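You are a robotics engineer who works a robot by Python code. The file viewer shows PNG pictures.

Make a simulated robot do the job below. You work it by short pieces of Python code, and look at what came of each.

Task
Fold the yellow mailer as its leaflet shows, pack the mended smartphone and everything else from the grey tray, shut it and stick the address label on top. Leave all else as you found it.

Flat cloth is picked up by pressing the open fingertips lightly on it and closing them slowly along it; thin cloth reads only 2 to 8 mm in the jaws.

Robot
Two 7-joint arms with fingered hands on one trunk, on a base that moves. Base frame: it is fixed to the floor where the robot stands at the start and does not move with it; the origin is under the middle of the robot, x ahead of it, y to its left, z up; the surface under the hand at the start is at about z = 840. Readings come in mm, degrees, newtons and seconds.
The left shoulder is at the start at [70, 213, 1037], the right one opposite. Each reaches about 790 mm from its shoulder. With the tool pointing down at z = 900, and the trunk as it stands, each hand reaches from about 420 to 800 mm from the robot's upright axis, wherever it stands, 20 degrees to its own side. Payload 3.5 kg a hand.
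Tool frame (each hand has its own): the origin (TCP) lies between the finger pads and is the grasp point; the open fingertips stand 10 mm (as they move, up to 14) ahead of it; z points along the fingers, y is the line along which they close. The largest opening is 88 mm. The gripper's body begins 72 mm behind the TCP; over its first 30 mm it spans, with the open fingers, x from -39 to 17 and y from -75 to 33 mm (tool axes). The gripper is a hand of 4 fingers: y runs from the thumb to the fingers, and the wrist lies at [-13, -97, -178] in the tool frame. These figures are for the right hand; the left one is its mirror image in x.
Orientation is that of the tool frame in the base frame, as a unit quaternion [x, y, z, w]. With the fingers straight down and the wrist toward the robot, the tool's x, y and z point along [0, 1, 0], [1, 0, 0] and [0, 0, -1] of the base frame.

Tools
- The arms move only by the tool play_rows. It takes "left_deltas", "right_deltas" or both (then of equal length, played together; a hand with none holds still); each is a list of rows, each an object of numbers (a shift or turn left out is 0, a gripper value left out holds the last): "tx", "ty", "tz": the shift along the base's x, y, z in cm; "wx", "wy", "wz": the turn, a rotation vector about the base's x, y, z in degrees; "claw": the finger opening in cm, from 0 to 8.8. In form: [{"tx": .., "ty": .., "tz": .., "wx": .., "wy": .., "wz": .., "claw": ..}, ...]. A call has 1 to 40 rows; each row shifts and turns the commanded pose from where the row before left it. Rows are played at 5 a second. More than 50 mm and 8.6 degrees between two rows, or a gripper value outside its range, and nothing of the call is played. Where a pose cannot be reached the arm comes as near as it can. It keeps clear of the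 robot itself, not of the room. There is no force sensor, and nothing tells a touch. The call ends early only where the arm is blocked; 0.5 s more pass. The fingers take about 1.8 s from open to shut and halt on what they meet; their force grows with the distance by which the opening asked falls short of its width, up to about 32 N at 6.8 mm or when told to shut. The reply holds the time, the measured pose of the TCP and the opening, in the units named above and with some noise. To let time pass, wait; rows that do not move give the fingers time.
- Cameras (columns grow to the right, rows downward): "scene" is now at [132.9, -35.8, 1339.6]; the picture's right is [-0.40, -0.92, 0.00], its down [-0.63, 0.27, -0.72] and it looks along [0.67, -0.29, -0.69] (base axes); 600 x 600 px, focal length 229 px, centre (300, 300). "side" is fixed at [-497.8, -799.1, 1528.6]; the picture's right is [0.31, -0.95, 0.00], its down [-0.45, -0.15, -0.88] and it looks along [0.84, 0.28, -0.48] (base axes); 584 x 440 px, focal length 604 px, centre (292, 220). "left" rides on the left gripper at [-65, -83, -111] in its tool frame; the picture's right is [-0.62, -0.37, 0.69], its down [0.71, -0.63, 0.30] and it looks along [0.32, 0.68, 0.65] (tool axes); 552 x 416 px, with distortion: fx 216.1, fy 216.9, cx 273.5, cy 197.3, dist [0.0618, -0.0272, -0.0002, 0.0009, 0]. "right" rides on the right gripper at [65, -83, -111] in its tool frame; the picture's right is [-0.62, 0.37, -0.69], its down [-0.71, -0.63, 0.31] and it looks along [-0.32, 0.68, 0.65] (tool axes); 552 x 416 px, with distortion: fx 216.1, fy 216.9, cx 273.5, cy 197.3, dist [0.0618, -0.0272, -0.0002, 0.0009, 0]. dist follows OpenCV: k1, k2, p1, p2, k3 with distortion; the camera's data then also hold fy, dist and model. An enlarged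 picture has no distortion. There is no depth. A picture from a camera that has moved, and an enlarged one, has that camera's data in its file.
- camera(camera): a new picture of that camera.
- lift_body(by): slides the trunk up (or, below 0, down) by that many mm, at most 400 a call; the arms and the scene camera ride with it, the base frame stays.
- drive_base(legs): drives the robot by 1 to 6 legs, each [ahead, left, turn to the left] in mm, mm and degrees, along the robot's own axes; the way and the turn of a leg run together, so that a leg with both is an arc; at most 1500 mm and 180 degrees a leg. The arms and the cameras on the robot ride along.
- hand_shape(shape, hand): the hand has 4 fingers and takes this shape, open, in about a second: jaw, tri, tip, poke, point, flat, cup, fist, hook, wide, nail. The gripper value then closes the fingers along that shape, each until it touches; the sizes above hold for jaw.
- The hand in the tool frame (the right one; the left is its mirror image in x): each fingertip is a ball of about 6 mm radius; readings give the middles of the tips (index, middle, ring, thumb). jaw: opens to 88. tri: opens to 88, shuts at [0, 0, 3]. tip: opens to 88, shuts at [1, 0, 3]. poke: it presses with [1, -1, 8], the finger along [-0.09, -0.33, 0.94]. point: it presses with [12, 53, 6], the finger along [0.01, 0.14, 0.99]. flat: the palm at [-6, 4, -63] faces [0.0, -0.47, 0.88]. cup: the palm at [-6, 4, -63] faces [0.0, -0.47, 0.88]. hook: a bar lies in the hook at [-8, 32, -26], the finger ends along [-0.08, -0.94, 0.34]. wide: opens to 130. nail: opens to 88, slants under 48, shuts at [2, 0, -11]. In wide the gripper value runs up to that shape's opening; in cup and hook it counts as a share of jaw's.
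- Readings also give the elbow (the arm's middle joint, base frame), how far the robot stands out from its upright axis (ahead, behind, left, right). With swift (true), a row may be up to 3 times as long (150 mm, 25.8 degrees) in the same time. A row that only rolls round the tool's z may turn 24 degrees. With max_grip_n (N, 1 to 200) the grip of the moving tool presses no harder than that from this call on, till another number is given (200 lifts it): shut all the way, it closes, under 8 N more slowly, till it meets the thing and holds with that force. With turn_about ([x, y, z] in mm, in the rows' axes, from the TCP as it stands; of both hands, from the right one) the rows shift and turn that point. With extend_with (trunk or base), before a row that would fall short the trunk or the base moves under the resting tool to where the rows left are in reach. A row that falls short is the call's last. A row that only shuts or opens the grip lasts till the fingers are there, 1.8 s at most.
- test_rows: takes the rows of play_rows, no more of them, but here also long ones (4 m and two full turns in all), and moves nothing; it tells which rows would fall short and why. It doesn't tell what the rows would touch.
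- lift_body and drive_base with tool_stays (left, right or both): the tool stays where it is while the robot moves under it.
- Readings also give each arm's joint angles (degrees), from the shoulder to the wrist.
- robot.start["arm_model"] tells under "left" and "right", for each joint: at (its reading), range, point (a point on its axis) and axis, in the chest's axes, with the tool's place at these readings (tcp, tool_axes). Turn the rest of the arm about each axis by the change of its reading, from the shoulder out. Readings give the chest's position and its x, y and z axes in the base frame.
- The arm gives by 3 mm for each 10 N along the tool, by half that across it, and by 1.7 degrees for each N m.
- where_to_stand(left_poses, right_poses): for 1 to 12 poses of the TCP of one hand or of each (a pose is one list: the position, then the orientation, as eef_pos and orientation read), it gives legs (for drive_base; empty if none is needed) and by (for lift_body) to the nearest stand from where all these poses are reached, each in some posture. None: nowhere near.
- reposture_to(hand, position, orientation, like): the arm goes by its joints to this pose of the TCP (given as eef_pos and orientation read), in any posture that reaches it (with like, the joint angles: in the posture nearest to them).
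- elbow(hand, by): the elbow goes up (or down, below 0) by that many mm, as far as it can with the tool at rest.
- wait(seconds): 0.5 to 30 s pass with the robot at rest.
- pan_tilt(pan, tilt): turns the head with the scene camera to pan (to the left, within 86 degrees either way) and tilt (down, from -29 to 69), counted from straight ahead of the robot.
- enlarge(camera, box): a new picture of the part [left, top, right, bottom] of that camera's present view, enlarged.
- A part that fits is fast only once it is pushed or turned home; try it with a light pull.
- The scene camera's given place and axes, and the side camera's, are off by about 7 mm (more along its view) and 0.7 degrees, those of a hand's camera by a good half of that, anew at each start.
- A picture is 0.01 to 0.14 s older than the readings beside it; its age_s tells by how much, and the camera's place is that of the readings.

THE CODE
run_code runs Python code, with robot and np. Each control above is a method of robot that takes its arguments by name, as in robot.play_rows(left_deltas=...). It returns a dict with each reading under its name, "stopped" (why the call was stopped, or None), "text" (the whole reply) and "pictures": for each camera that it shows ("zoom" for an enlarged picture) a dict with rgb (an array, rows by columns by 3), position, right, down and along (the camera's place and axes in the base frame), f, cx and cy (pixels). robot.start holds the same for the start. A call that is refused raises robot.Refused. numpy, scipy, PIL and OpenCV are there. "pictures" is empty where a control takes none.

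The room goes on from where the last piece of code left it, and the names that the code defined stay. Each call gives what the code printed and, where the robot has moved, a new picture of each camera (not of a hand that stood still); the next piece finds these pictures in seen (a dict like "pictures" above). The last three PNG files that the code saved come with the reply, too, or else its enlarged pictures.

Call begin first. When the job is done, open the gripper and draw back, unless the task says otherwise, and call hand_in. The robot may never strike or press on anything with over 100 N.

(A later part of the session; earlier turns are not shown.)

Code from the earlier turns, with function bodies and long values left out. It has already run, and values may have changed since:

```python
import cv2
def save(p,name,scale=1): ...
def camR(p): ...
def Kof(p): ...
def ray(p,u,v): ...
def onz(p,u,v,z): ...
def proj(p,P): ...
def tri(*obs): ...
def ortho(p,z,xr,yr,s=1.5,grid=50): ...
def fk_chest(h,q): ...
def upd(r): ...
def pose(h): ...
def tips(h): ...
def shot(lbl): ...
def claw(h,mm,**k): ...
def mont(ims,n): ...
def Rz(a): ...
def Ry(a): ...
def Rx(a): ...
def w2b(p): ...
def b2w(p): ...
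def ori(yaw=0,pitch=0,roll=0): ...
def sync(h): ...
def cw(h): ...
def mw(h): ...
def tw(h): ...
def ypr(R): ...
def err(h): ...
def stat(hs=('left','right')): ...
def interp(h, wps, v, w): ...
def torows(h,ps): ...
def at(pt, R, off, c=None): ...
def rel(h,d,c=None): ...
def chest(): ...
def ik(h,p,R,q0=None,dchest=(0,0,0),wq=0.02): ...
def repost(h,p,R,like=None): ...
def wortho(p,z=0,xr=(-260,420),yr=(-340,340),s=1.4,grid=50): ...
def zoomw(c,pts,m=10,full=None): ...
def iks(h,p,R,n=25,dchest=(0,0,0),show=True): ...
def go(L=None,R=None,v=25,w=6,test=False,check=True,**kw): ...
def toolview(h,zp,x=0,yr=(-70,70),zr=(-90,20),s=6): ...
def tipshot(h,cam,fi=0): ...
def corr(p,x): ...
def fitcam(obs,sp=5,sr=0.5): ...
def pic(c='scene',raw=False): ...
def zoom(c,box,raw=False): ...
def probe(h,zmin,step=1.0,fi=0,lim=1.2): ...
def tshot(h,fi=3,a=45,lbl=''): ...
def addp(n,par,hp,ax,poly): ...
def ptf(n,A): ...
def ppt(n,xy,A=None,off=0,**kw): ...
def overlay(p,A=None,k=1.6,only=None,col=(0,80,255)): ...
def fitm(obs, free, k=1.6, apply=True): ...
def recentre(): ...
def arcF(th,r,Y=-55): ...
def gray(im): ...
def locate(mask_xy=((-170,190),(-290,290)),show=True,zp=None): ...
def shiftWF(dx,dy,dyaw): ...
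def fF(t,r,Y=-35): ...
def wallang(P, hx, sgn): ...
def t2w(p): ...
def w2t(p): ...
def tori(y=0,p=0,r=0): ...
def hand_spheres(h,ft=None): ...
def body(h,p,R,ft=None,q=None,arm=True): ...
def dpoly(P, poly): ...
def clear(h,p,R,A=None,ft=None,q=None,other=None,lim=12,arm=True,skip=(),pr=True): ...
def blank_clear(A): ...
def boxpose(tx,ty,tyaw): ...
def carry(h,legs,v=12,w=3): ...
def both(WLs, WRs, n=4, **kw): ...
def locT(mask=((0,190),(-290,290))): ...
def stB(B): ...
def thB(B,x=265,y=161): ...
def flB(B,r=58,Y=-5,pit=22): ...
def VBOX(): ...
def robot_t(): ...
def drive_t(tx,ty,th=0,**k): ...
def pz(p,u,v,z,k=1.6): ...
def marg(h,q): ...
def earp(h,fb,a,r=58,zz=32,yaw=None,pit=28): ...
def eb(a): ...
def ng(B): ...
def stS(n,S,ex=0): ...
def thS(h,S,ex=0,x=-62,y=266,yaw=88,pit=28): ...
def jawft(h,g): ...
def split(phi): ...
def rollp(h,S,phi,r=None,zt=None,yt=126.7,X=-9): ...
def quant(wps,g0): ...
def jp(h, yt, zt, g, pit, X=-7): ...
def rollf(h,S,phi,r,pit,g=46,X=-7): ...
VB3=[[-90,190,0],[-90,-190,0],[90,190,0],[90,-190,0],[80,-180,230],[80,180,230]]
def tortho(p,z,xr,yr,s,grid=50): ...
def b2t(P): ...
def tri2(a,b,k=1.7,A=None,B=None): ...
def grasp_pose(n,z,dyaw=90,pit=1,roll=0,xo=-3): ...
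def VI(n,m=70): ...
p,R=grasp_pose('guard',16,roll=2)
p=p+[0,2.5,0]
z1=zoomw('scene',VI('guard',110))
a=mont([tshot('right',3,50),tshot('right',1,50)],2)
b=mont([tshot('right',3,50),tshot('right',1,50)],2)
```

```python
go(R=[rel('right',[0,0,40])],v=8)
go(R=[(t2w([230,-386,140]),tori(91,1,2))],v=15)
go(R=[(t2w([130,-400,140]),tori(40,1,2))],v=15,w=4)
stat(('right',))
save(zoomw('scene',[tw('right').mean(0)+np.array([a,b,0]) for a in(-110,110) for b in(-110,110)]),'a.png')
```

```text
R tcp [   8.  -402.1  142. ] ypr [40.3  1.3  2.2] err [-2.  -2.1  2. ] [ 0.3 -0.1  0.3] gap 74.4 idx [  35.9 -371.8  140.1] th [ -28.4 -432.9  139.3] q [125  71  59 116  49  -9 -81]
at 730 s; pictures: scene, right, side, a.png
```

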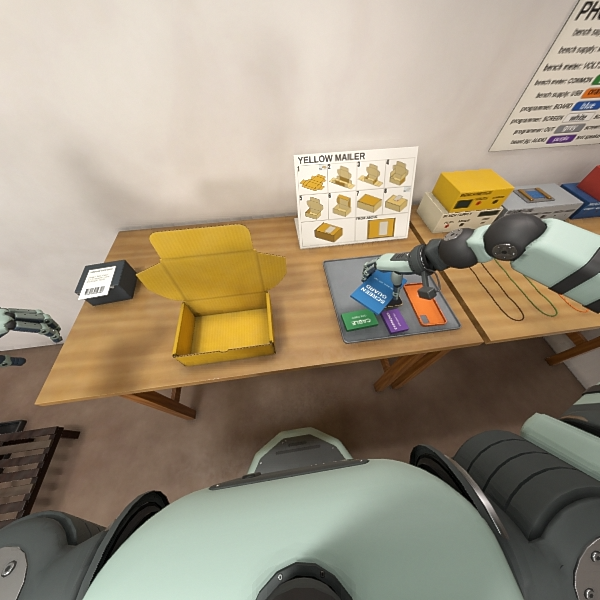

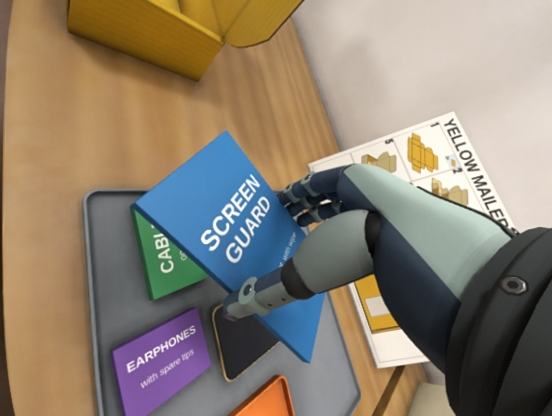

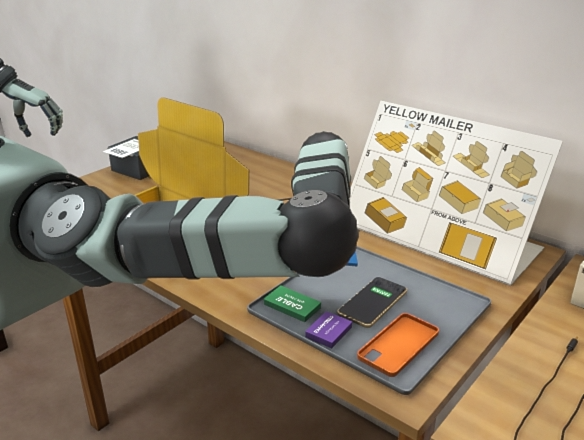

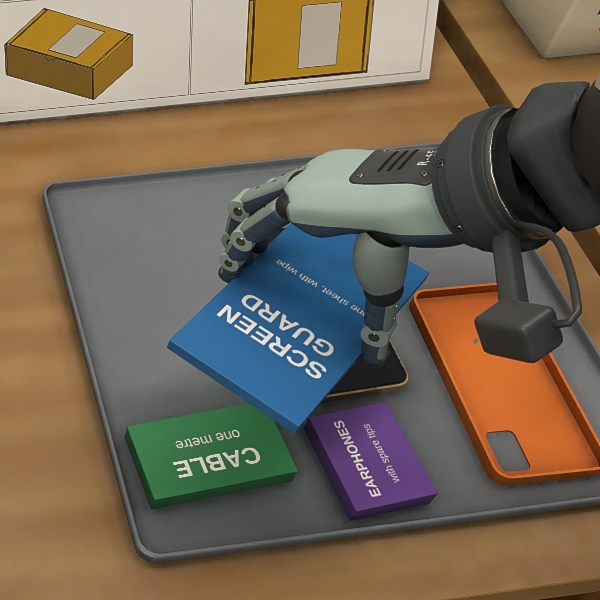

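```python
save(zoom('scene',[290,142,425,252]),'a.png',1.8)
save(zoom('scene',[355,210,415,246]),'b.png',1.5)
drive_t(-375,-20)
stat()
print(go(R=[([-5,-200,140],ori(20,1,2)),([0,0,140],ori(0,1,2)),([5,0,12],ori(0,1,2))],test=True))
q=clear('right',[5,0,12],ori(0,1,2),ft=jawft('right',80),lim=25)
```

```text
robot (array([-375.2,  -20.5,    0. ]), -0.09999999999999787)
L tcp [-137.4  397.9  231.1] ypr [-50.5   5.   -0.1] err [0. 0. 0.] [0. 0. 0.] gap 43.4 idx [-122.8  372.9  231.2] th [-155.9  419.9  226.3] q [  71   98  139  103   85  -36 -122]
R tcp [ -30.6 -277.   142.1] ypr [40.3  1.2  2.3] err [0. 0. 0.] [0. 0. 0.] gap 72.8 idx [  -2.7 -246.7  140.2] th [ -67.9 -307.1  138.7] q [125  72  60 116  49  -9 -80]
19 rows: ok
True
[ 5  0 12] ik0 [97  4 68 96 67 33  2] [(0, 'bot', 'midtip'), (0, 'bot', 'thtip'), (3, 'table', 'midtip'), (12, 'B', 'midPIP'), (14, 'B', 'ringPIP')]
at 733 s; pictures: scene, right, left, side, a.png, b.png
```

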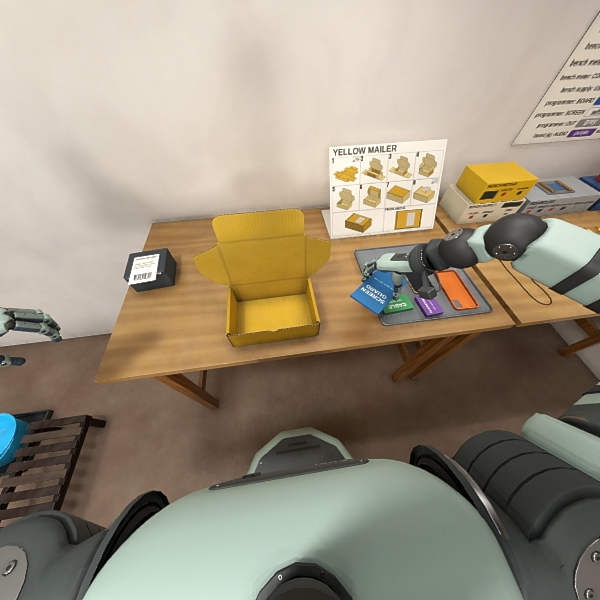

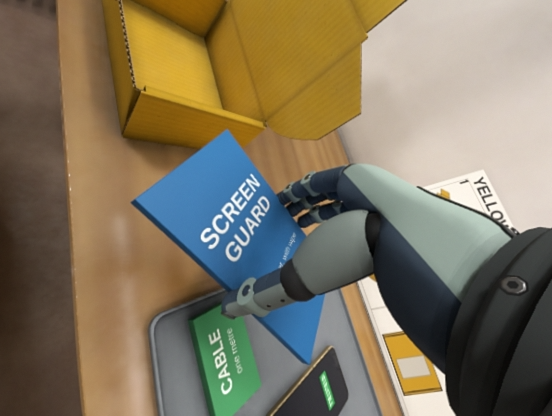

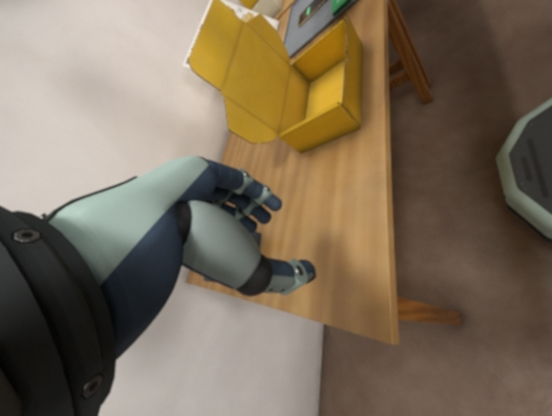

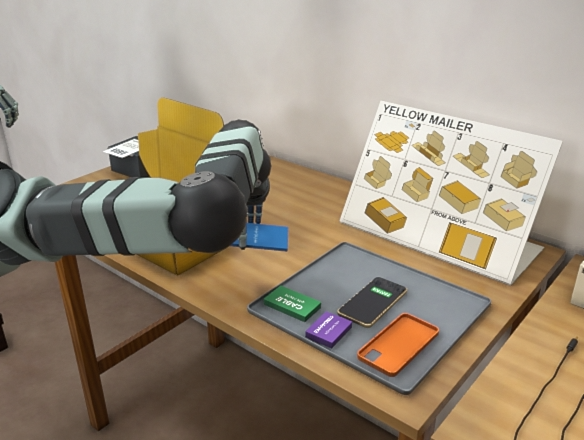

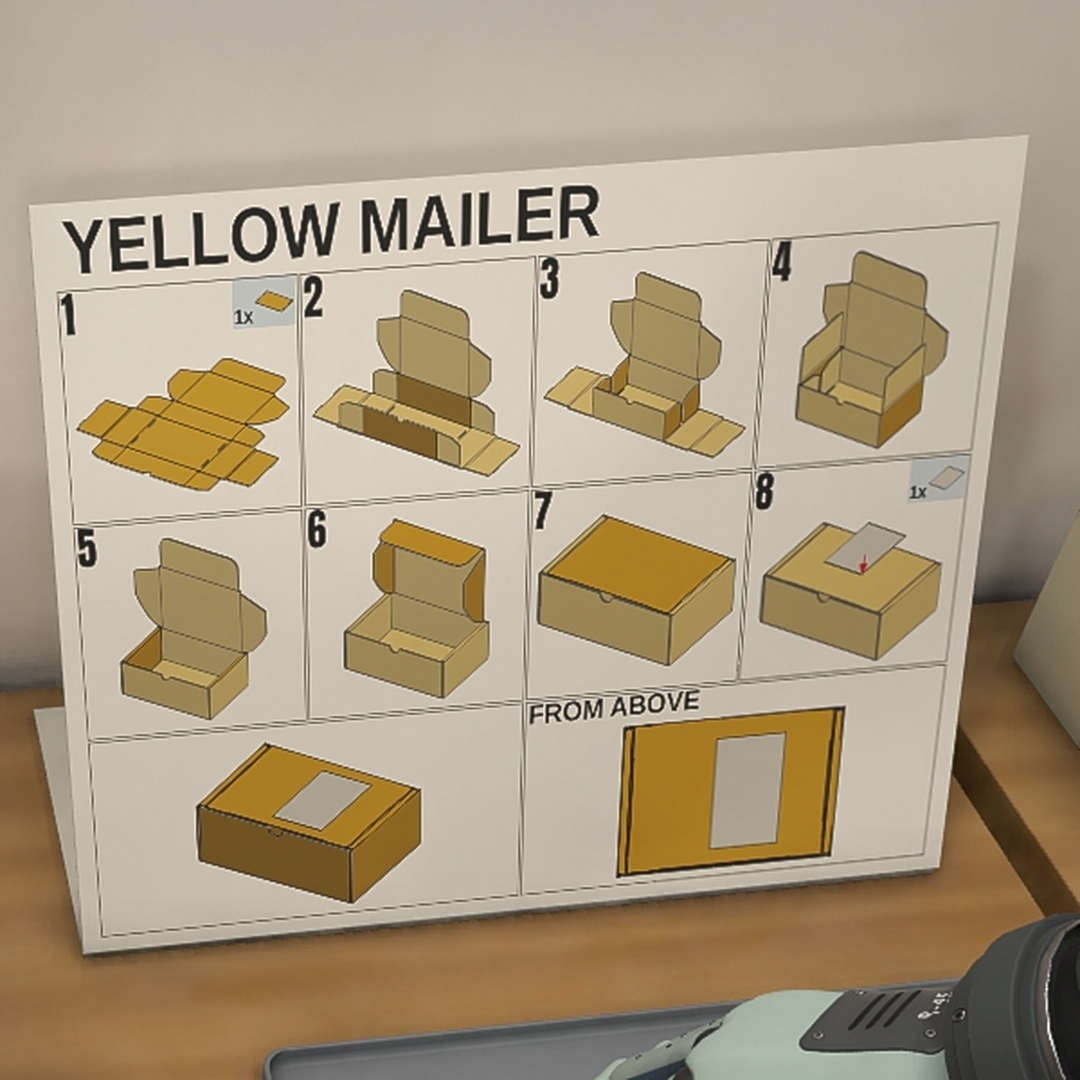

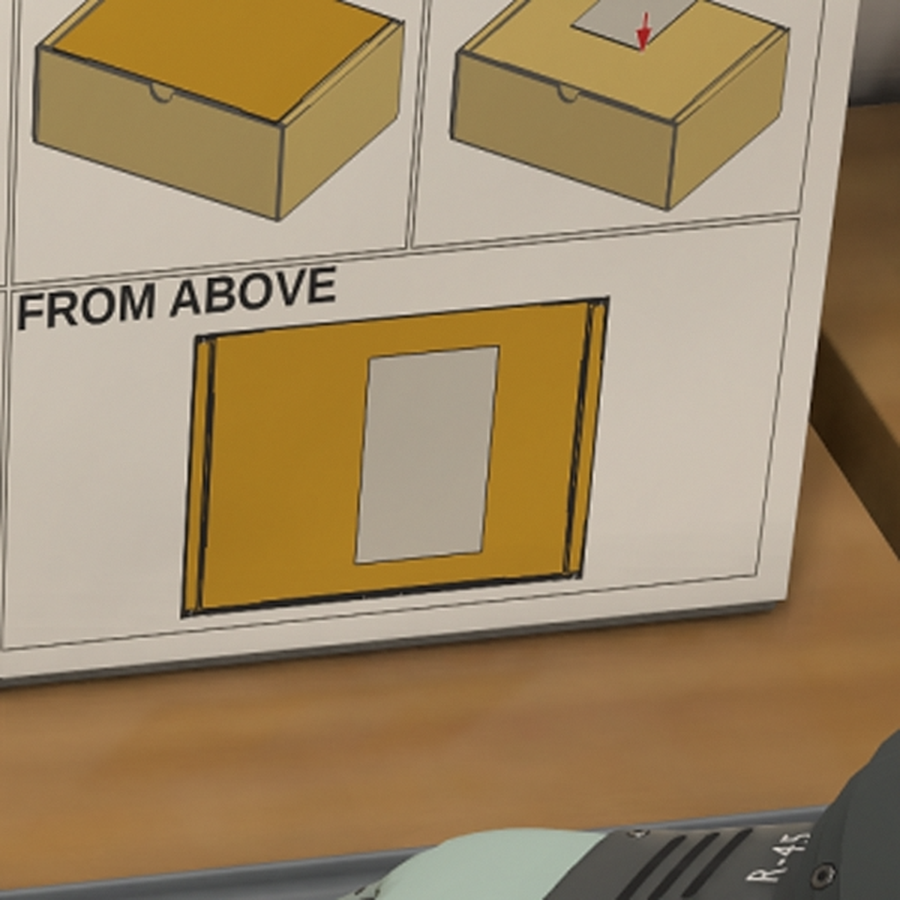

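```python
Hh=cv2.getPerspectiveTransform(np.float32([[195,335],[609,297],[582,577],[182,617]]),np.float32([[79,121],[79,-121],[-79,-121],[-79,121]]))
LBL=cv2.perspectiveTransform(np.float32([[[371,358],[499,345],[482,551],[355,564]]]),Hh)[0]; print(LBL,LBL.mean(0))
go(R=[([-20,-200,140],ori(15,1,2)),([-5,-60,140],ori(0,1,2)),([0,3,130],ori(0,1,2)),([2,3,95],ori(0,1,2))],v=15,w=4)
stat(('right',))
save(zoomw('scene',VB3,10),'a.png',1.5)
```

```text
[[ 57.5  17.3]
 [ 58.1 -58. ]
 [-57.9 -58.1]
 [-58.2  18.5]] [ -0.1 -20.1]
R tcp [ 1.5  3.7 95.1] ypr [0.1 1.  1.8] err [-0.5  0.7  0.1] [-0.2  0.   0.1] gap 76.1 idx [41.3  9.5 93. ] th [-45.8   3.6  91.9] q [115   2  65 103  66  19  11]
at 739 s; pictures: scene, right, side, a.png
```

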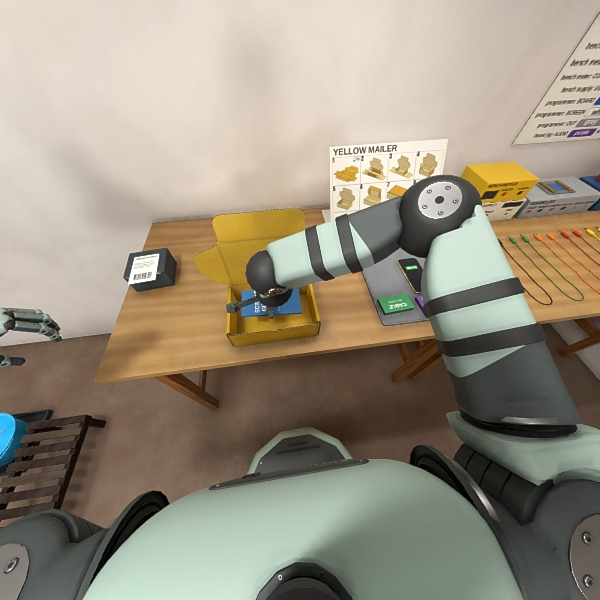

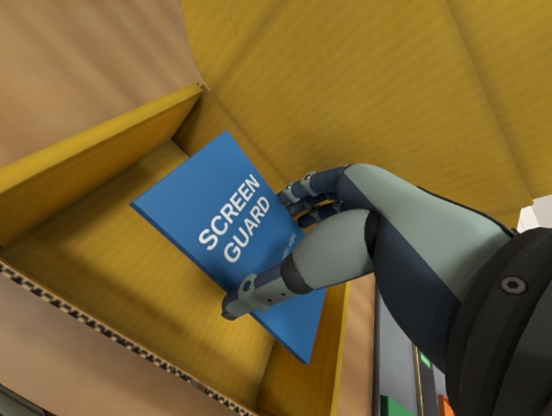

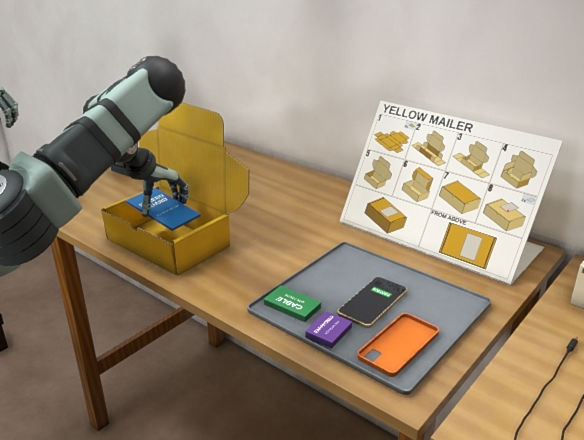

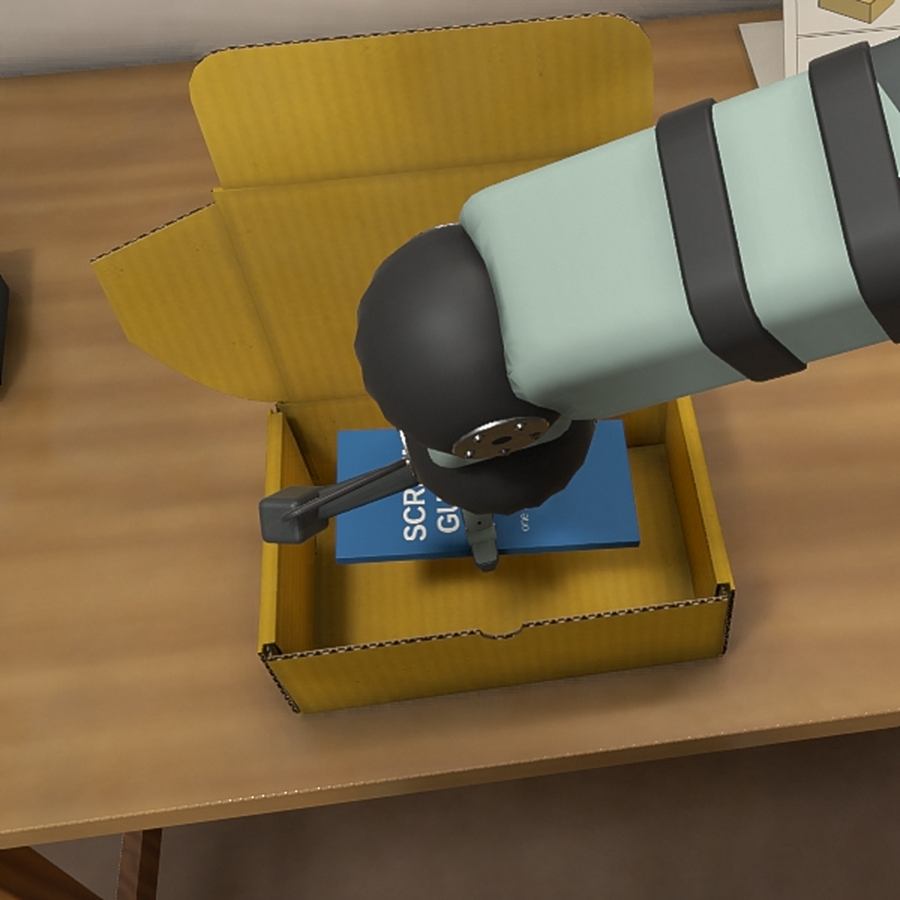

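```python
go(R=[([3,3,60],ori(3.5,1,2)),([5,3,25],ori(3.5,1,2))],v=10,w=4)
stat(('right',))
for i in range(6):
    go(R=[rel('right',[0,0,-2.5])],check=False)
    print(cw('right')[0].round(1), err('right')[0].round(1), tw('right')[:,2].round(1))
    if tw('right')[:,2].min()<10.5: break
save(zoomw('scene',VB3,10),'a.png',1.2)
save(mont([tshot('right',3,60),tshot('right',1,60)],2),'b.png')
```

```text
R tcp [ 5.5  2.8 27.2] ypr [3.2 1.1 1.6] err [ 0.5 -0.2  2.2] [-0.4 -0.2 -0.3] gap 75.6 idx [44.9 10.8 25.2] th [-41.7   0.1  23.9] q [106   1  58  99  58  27   5]
[ 5.   3.  22.5] [ 1.1 -0.8  0.7] [21.2 20.7 22.3 20.1]
[ 5.  3. 20.] [ 1.2 -0.3  0. ] [18.  17.5 19.1 16.9]
[ 5.   3.  17.5] [0.3 0.5 0.8] [16.2 15.7 17.6 15.6]
[ 5.  3. 15.] [0.7 0.6 0.8] [13.7 13.2 15.1 13.1]
[ 5.   3.  12.5] [1.2 0.5 0.3] [10.6 10.1 12.  10.9]
at 744 s; pictures: scene, right, side, a.png, b.png
```

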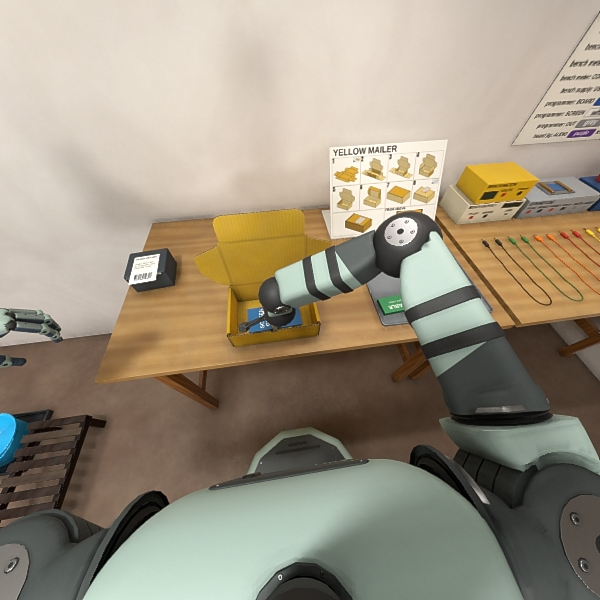

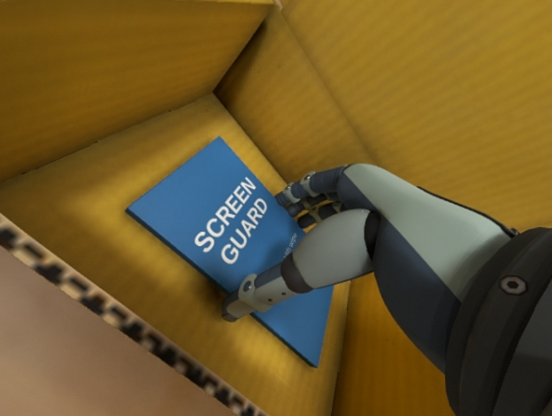

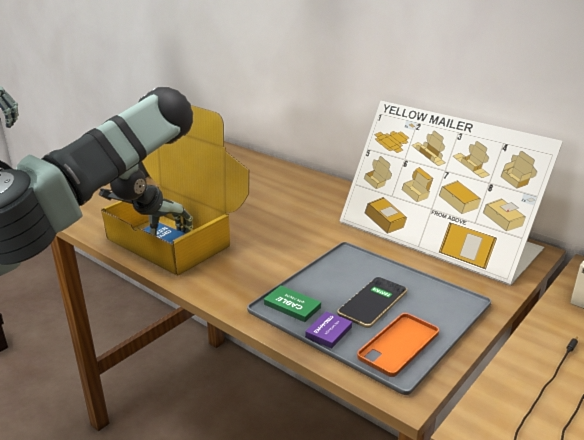

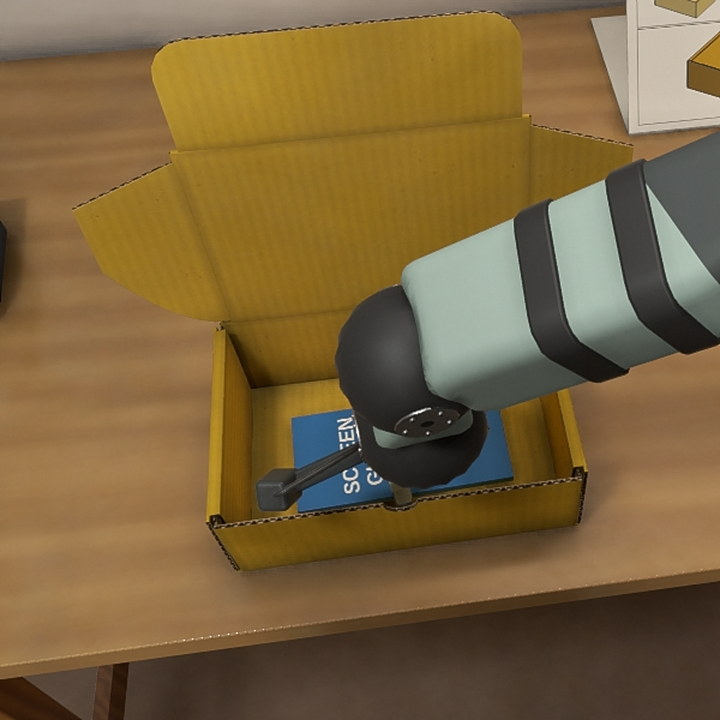

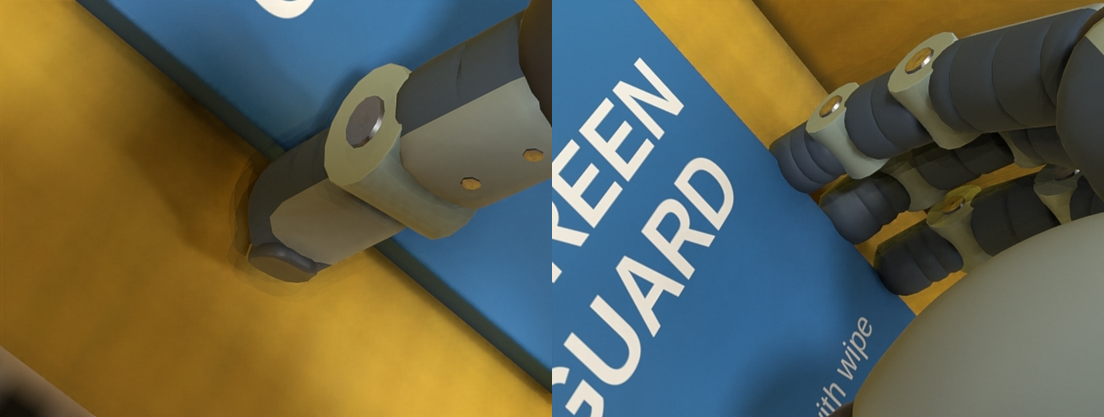

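```python
claw('right',88)
upd(robot.wait(seconds=0.5))
go(R=[([3,3,50],ori(3.5,1,2))],v=8)
go(R=[([-5,3,140],ori(0,1,2)),([-20,-200,140],ori(15,1,2)),([-30,-277,140],ori(40,1,2))],v=25,w=6)
a=zoomw('scene',VB3,10); save(overlay(a),'a.png')
drive_t(-338,-146)
stat(('right',))
save(zoomw('scene',VI('phone',110)),'b.png',1.5)
```

```text
robot (array([-337.8, -144.4,    0. ]), 0.10000000000000142)
R tcp [   8.1 -402.1  138.9] ypr [39.8  0.8  2. ] err [0. 0. 0.] [0. 0. 0.] gap 82.1 idx [  43.9 -366.   137.6] th [ -30.6 -434.2  136.7] q [126  71  58 116  48  -9 -80]
at 758 s; pictures: scene, right, left, side, a.png, b.png
```

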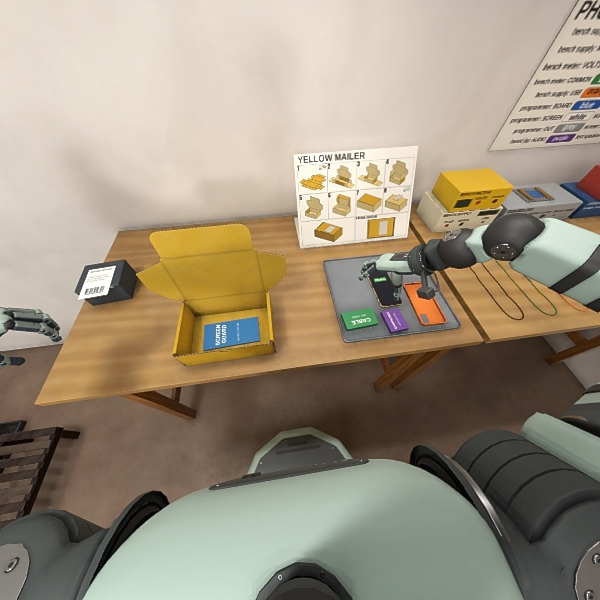

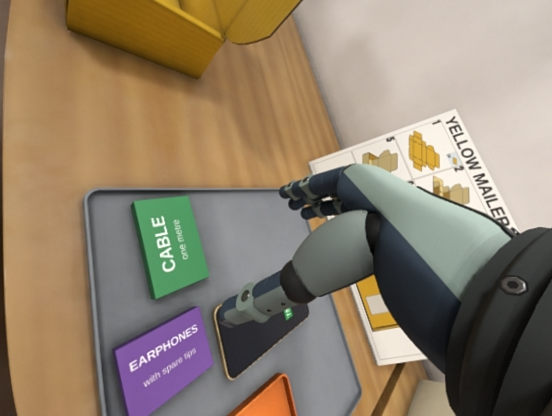

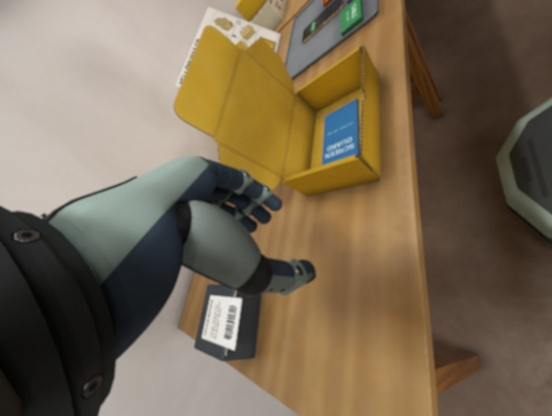

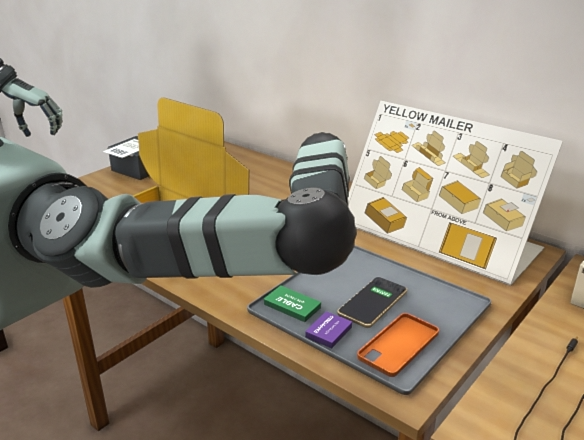

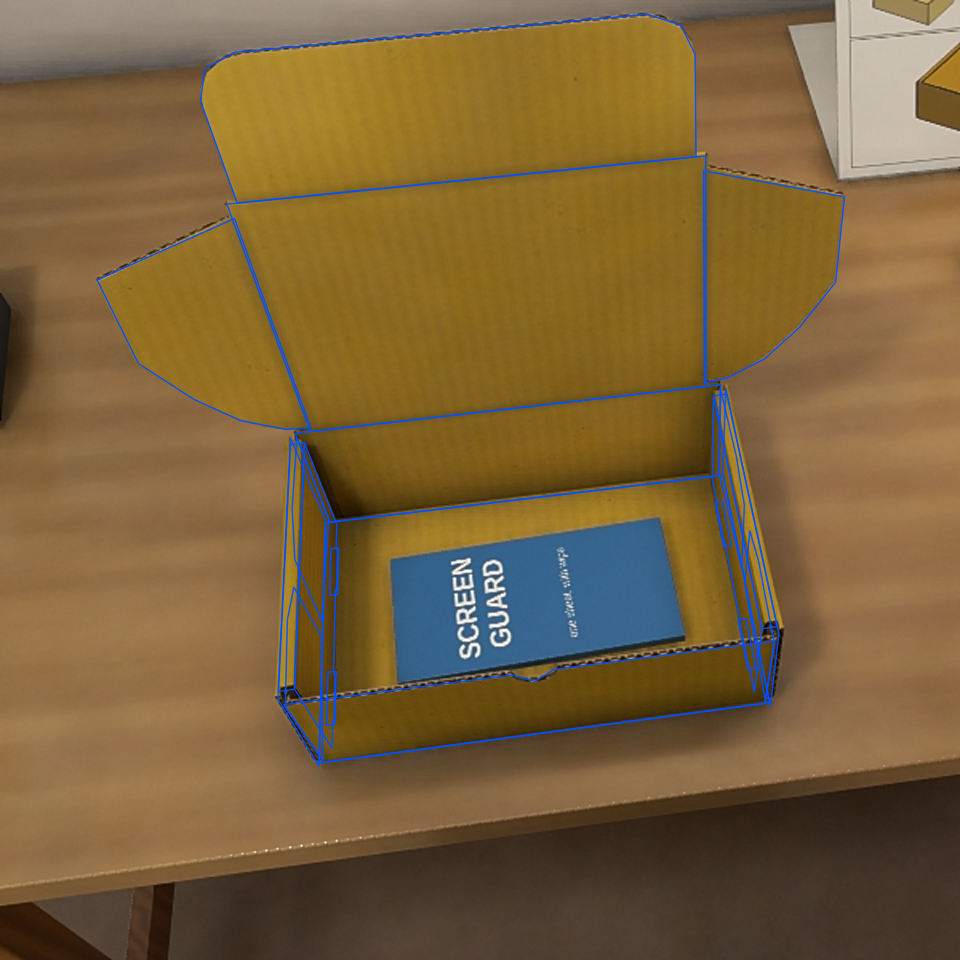

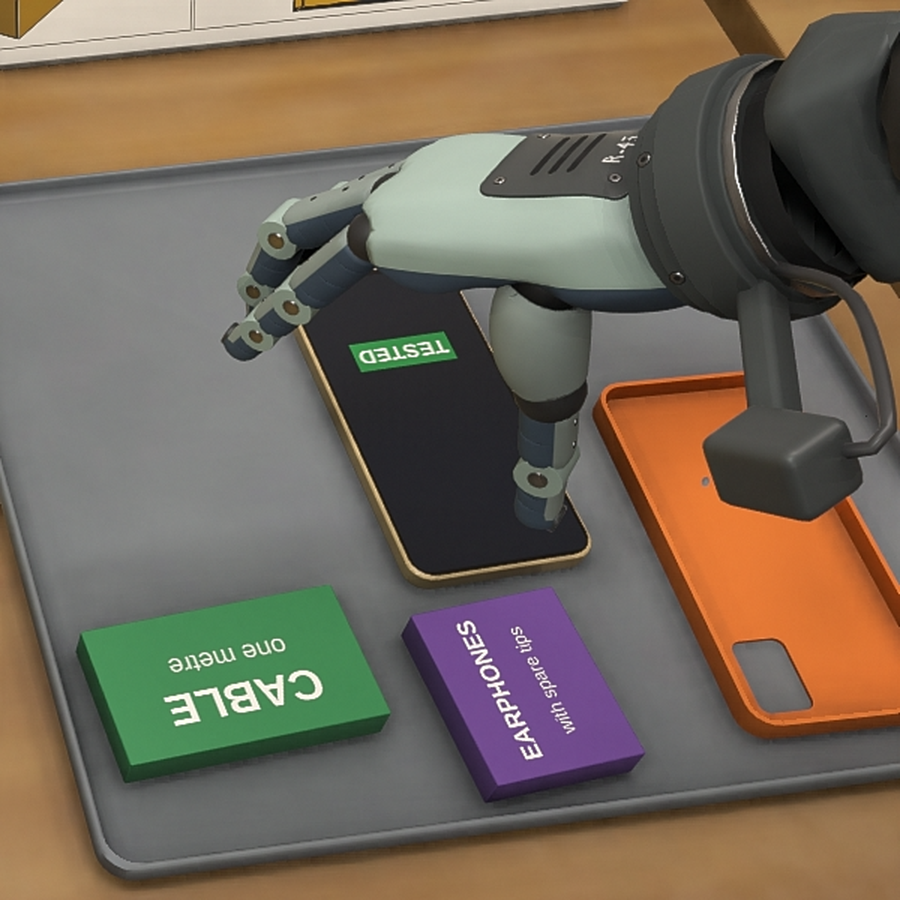

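```python
p,R=grasp_pose('phone',22,pit=1,roll=2,xo=-4)
go(R=[(p+[0,0,100],R,86),(p+[0,0,20],R)],v=20,w=6)
go(R=[(p,R)],v=5)
stat(('right',)); print(w2t(tw('right')).round(1))
save(zoomw('scene',VI('phone',110)),'a.png',1.3)
save(mont([tshot('right',3,60),tshot('right',1,60)],2),'b.png')
```

```text
R tcp [  94.1 -484.1   22.8] ypr [92.1  1.   2. ] err [-0.4  1.5  0.7] [0.  0.  0.1] gap 85.7 idx [  87.7 -435.7   21.8] th [  95.4 -533.5   20.8] q [  96   34   37   41   29  -75 -141]
[[ 207.7 -435.7   21.8]
 [ 221.5 -434.6   20.2]
 [ 235.3 -434.4   22.8]
 [ 215.4 -533.5   20.8]]
at 765 s; pictures: scene, right, side, a.png, b.png
```

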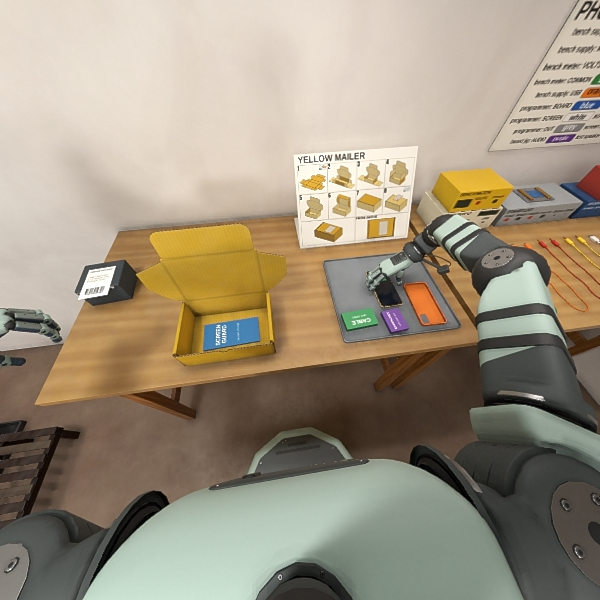

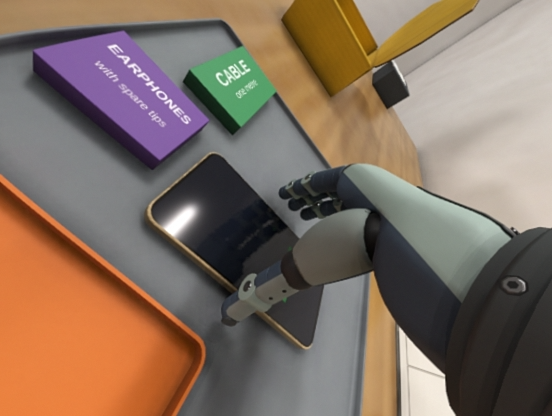

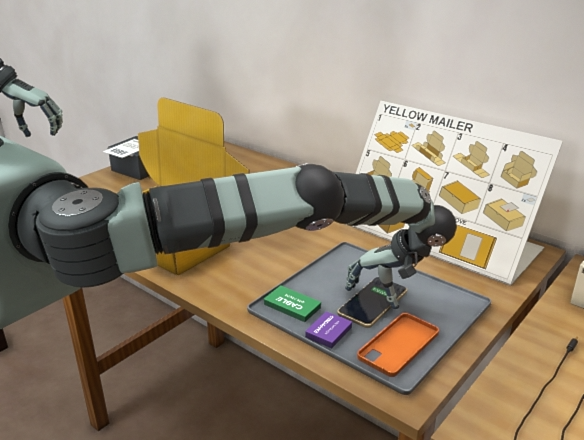

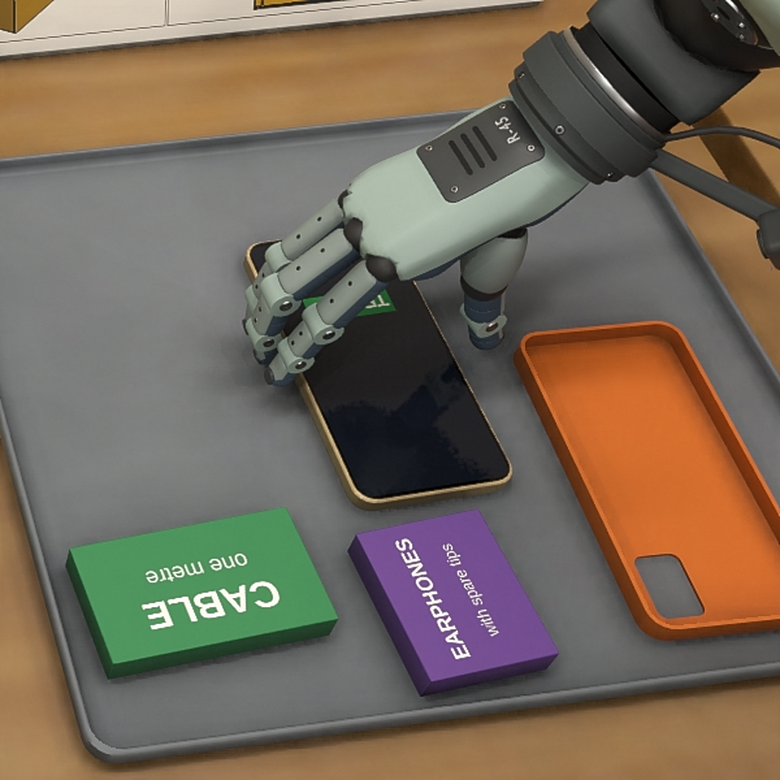

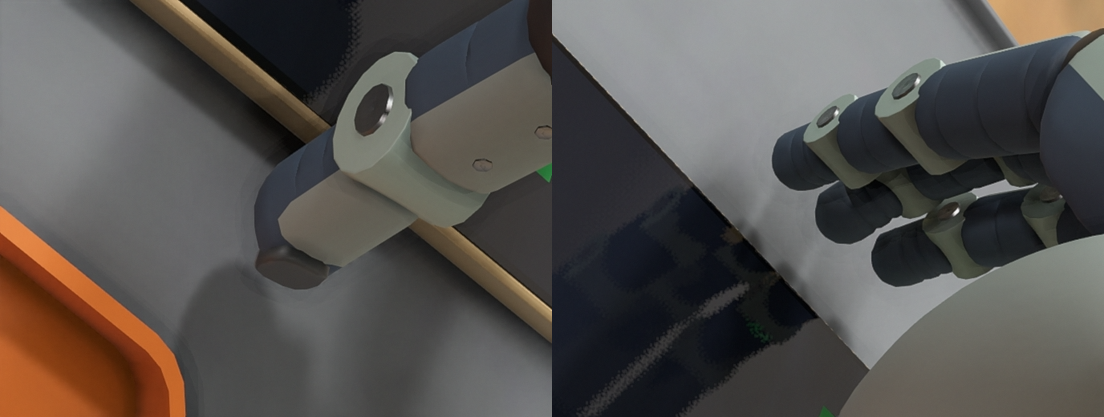

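```python
def down_to(h,ztip,step=2.5,n=12):
    for i in range(n):
        zz=tw(h)[:,2].min()
        if zz<=ztip: break
        go(**{h[0].upper():[rel(h,[0,0,-min(step,max(zz-ztip+0.3,1.0))])]},check=False)
        e=err(h)[0]
        print(cw(h)[0].round(1), e.round(1), tw(h)[:,2].round(1))
        if e[2]>4: break
down_to('right',10.2)
claw('right',60,max_grip_n=15)
upd(robot.wait(seconds=0.6))
stat(('right',)); print(w2t(tw('right')).round(1))
a=mont([tshot('right',3,50),tshot('right',1,50)],2)
go(R=[rel('right',[0,0,9])],v=3,check=False)
upd(robot.wait(seconds=1))
stat(('right',)); print(w2t(tw('right')).round(1))
b=mont([tshot('right',3,50),tshot('right',1,50)],2)
save(np.vstack([a,b]),'b.png')
save(zoomw('scene',VI('phone',110)),'a.png',1.3)
```

```text
[  94.5 -485.6   19.6] [-0.7  0.8  2.1] [20.7 19.1 21.7 19.7]
[  94.5 -485.6   17.1] [-0.1  1.6  1.7] [17.8 16.2 18.8 16.8]
[  94.5 -485.6   14.6] [0.  1.4 0.4] [13.9 12.3 14.9 13. ]
[  94.5 -485.6   12.2] [-1.4  1.9  1.1] [12.3 10.7 13.3 11.2]
[  94.5 -485.6   11.2] [-1.4  2.3  1.8] [12.  10.4 13.  10.9]
[  94.5 -485.6   10.2] [0.  1.7 0.8] [10.1  8.5 11.1  8.9]
R tcp [  94.9 -484.    14. ] ypr [92.3  1.1  1.9] err [0.4 1.6 3.8] [ 0.1 -0.1  0.3] gap 71.1 idx [  87.8 -445.9   11.4] th [  96.5 -526.1   10.5] q [  94   34   38   39   28  -75 -141]
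[[ 207.8 -445.9   11.4]
 [ 222.  -445.8   11.2]
 [ 236.1 -445.1   14.1]
 [ 216.5 -526.1   10.5]]
R tcp [  94.4 -483.7   19.8] ypr [92.2  1.2  2.1] err [-0.1  2.   0.6] [0.2 0.1 0.2] gap 70.3 idx [  87.3 -446.9   16.1] th [  96.  -525.8   16.2] q [  96   34   37   40   28  -75 -141]
[[ 207.3 -446.9   16.1]
 [ 221.7 -446.5   16. ]
 [ 235.9 -447.    19.3]
 [ 216.  -525.8   16.2]]
at 772 s; pictures: scene, right, side, b.png, a.png
```

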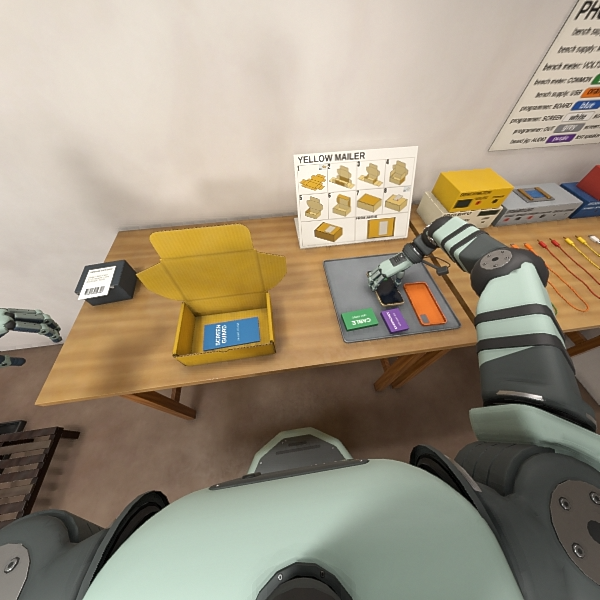

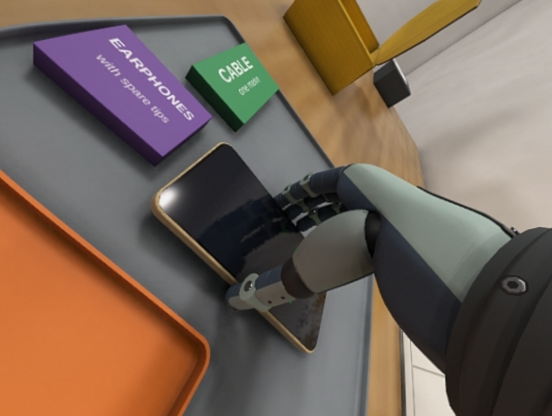

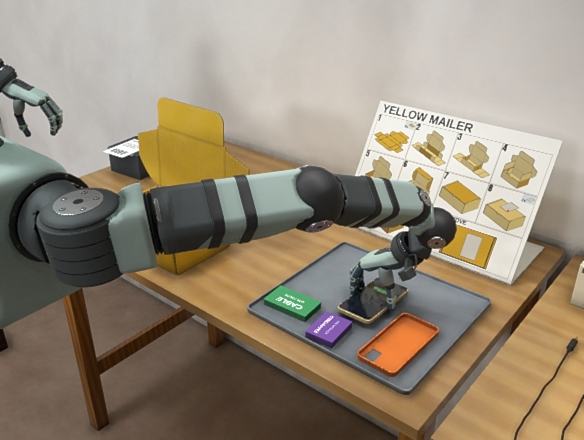

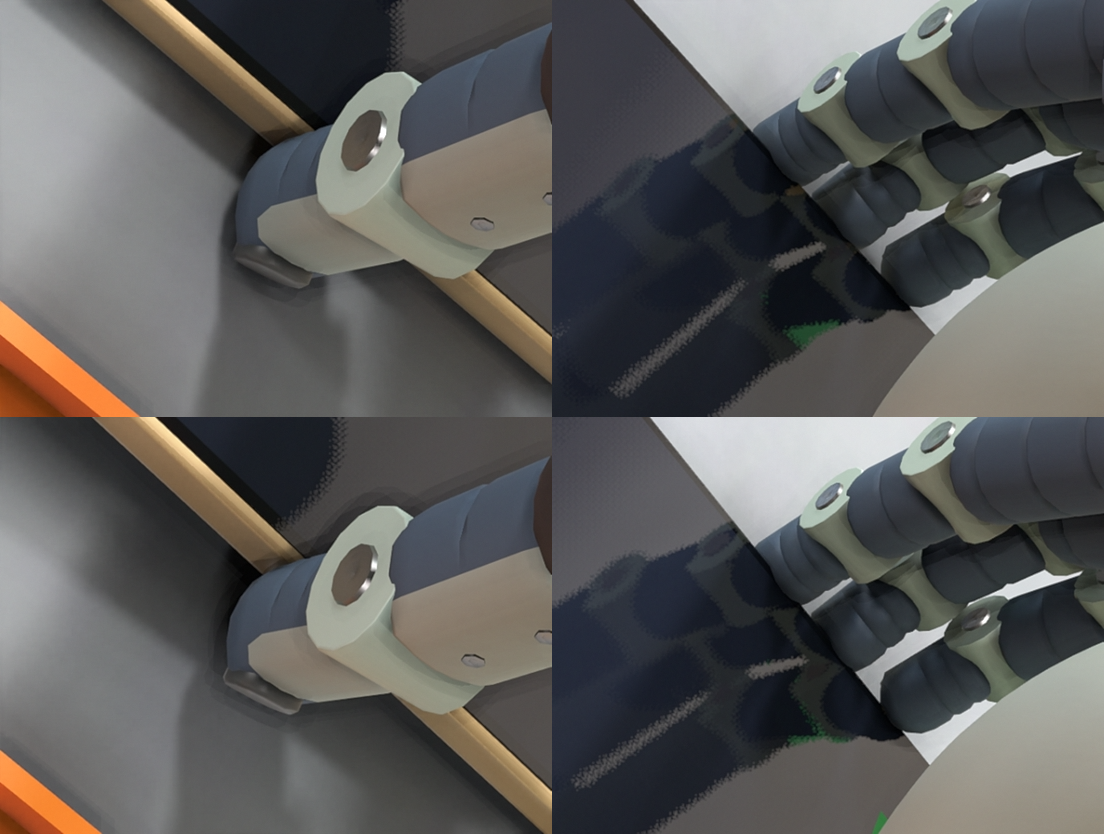

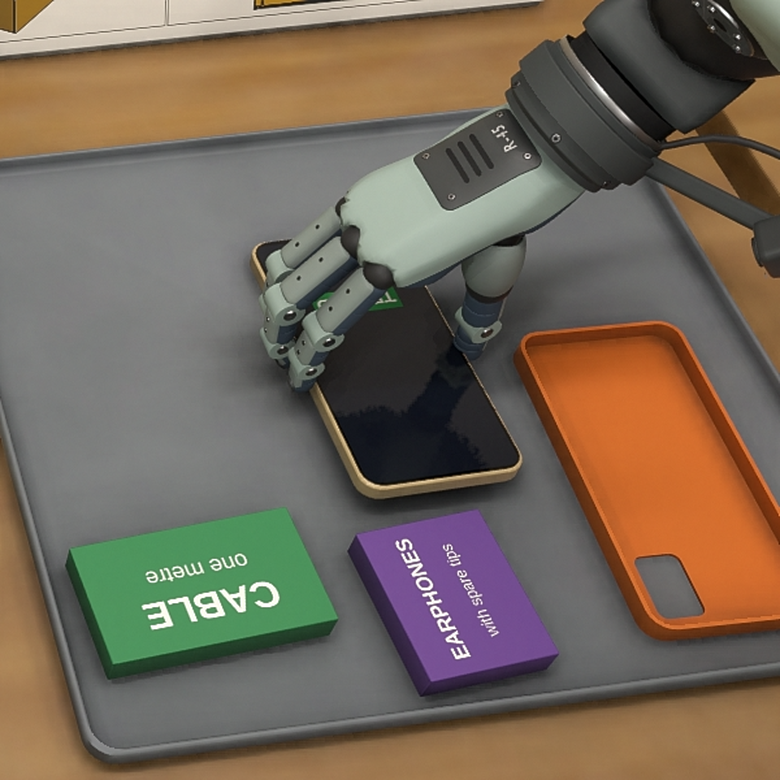

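```python
f0=pic('right')['rgb']
go(R=[rel('right',[0,0,8])],v=2,check=False)
f1=pic('right')['rgb']
upd(robot.wait(seconds=4))
f2=pic('right')['rgb']
stat(('right',))
cr=lambda f: cv2.resize(f[120:380,130:360],None,fx=2,fy=2,interpolation=cv2.INTER_CUBIC)
save(np.hstack([cr(f0),cr(f1),cr(f2)]),'a.png')
save(zoomw('side',VI('phone',90)),'b.png',1.5)
```

```text
R tcp [  94.8 -484.4   27.6] ypr [92.2  1.2  2.1] err [0.3 1.3 0.4] [0.2 0.1 0.2] gap 69.4 idx [  88.2 -447.5   25.2] th [  96.4 -526.5   24. ] q [  97   34   37   42   29  -75 -140]
at 777 s; pictures: scene, right, side, a.png, b.png
```

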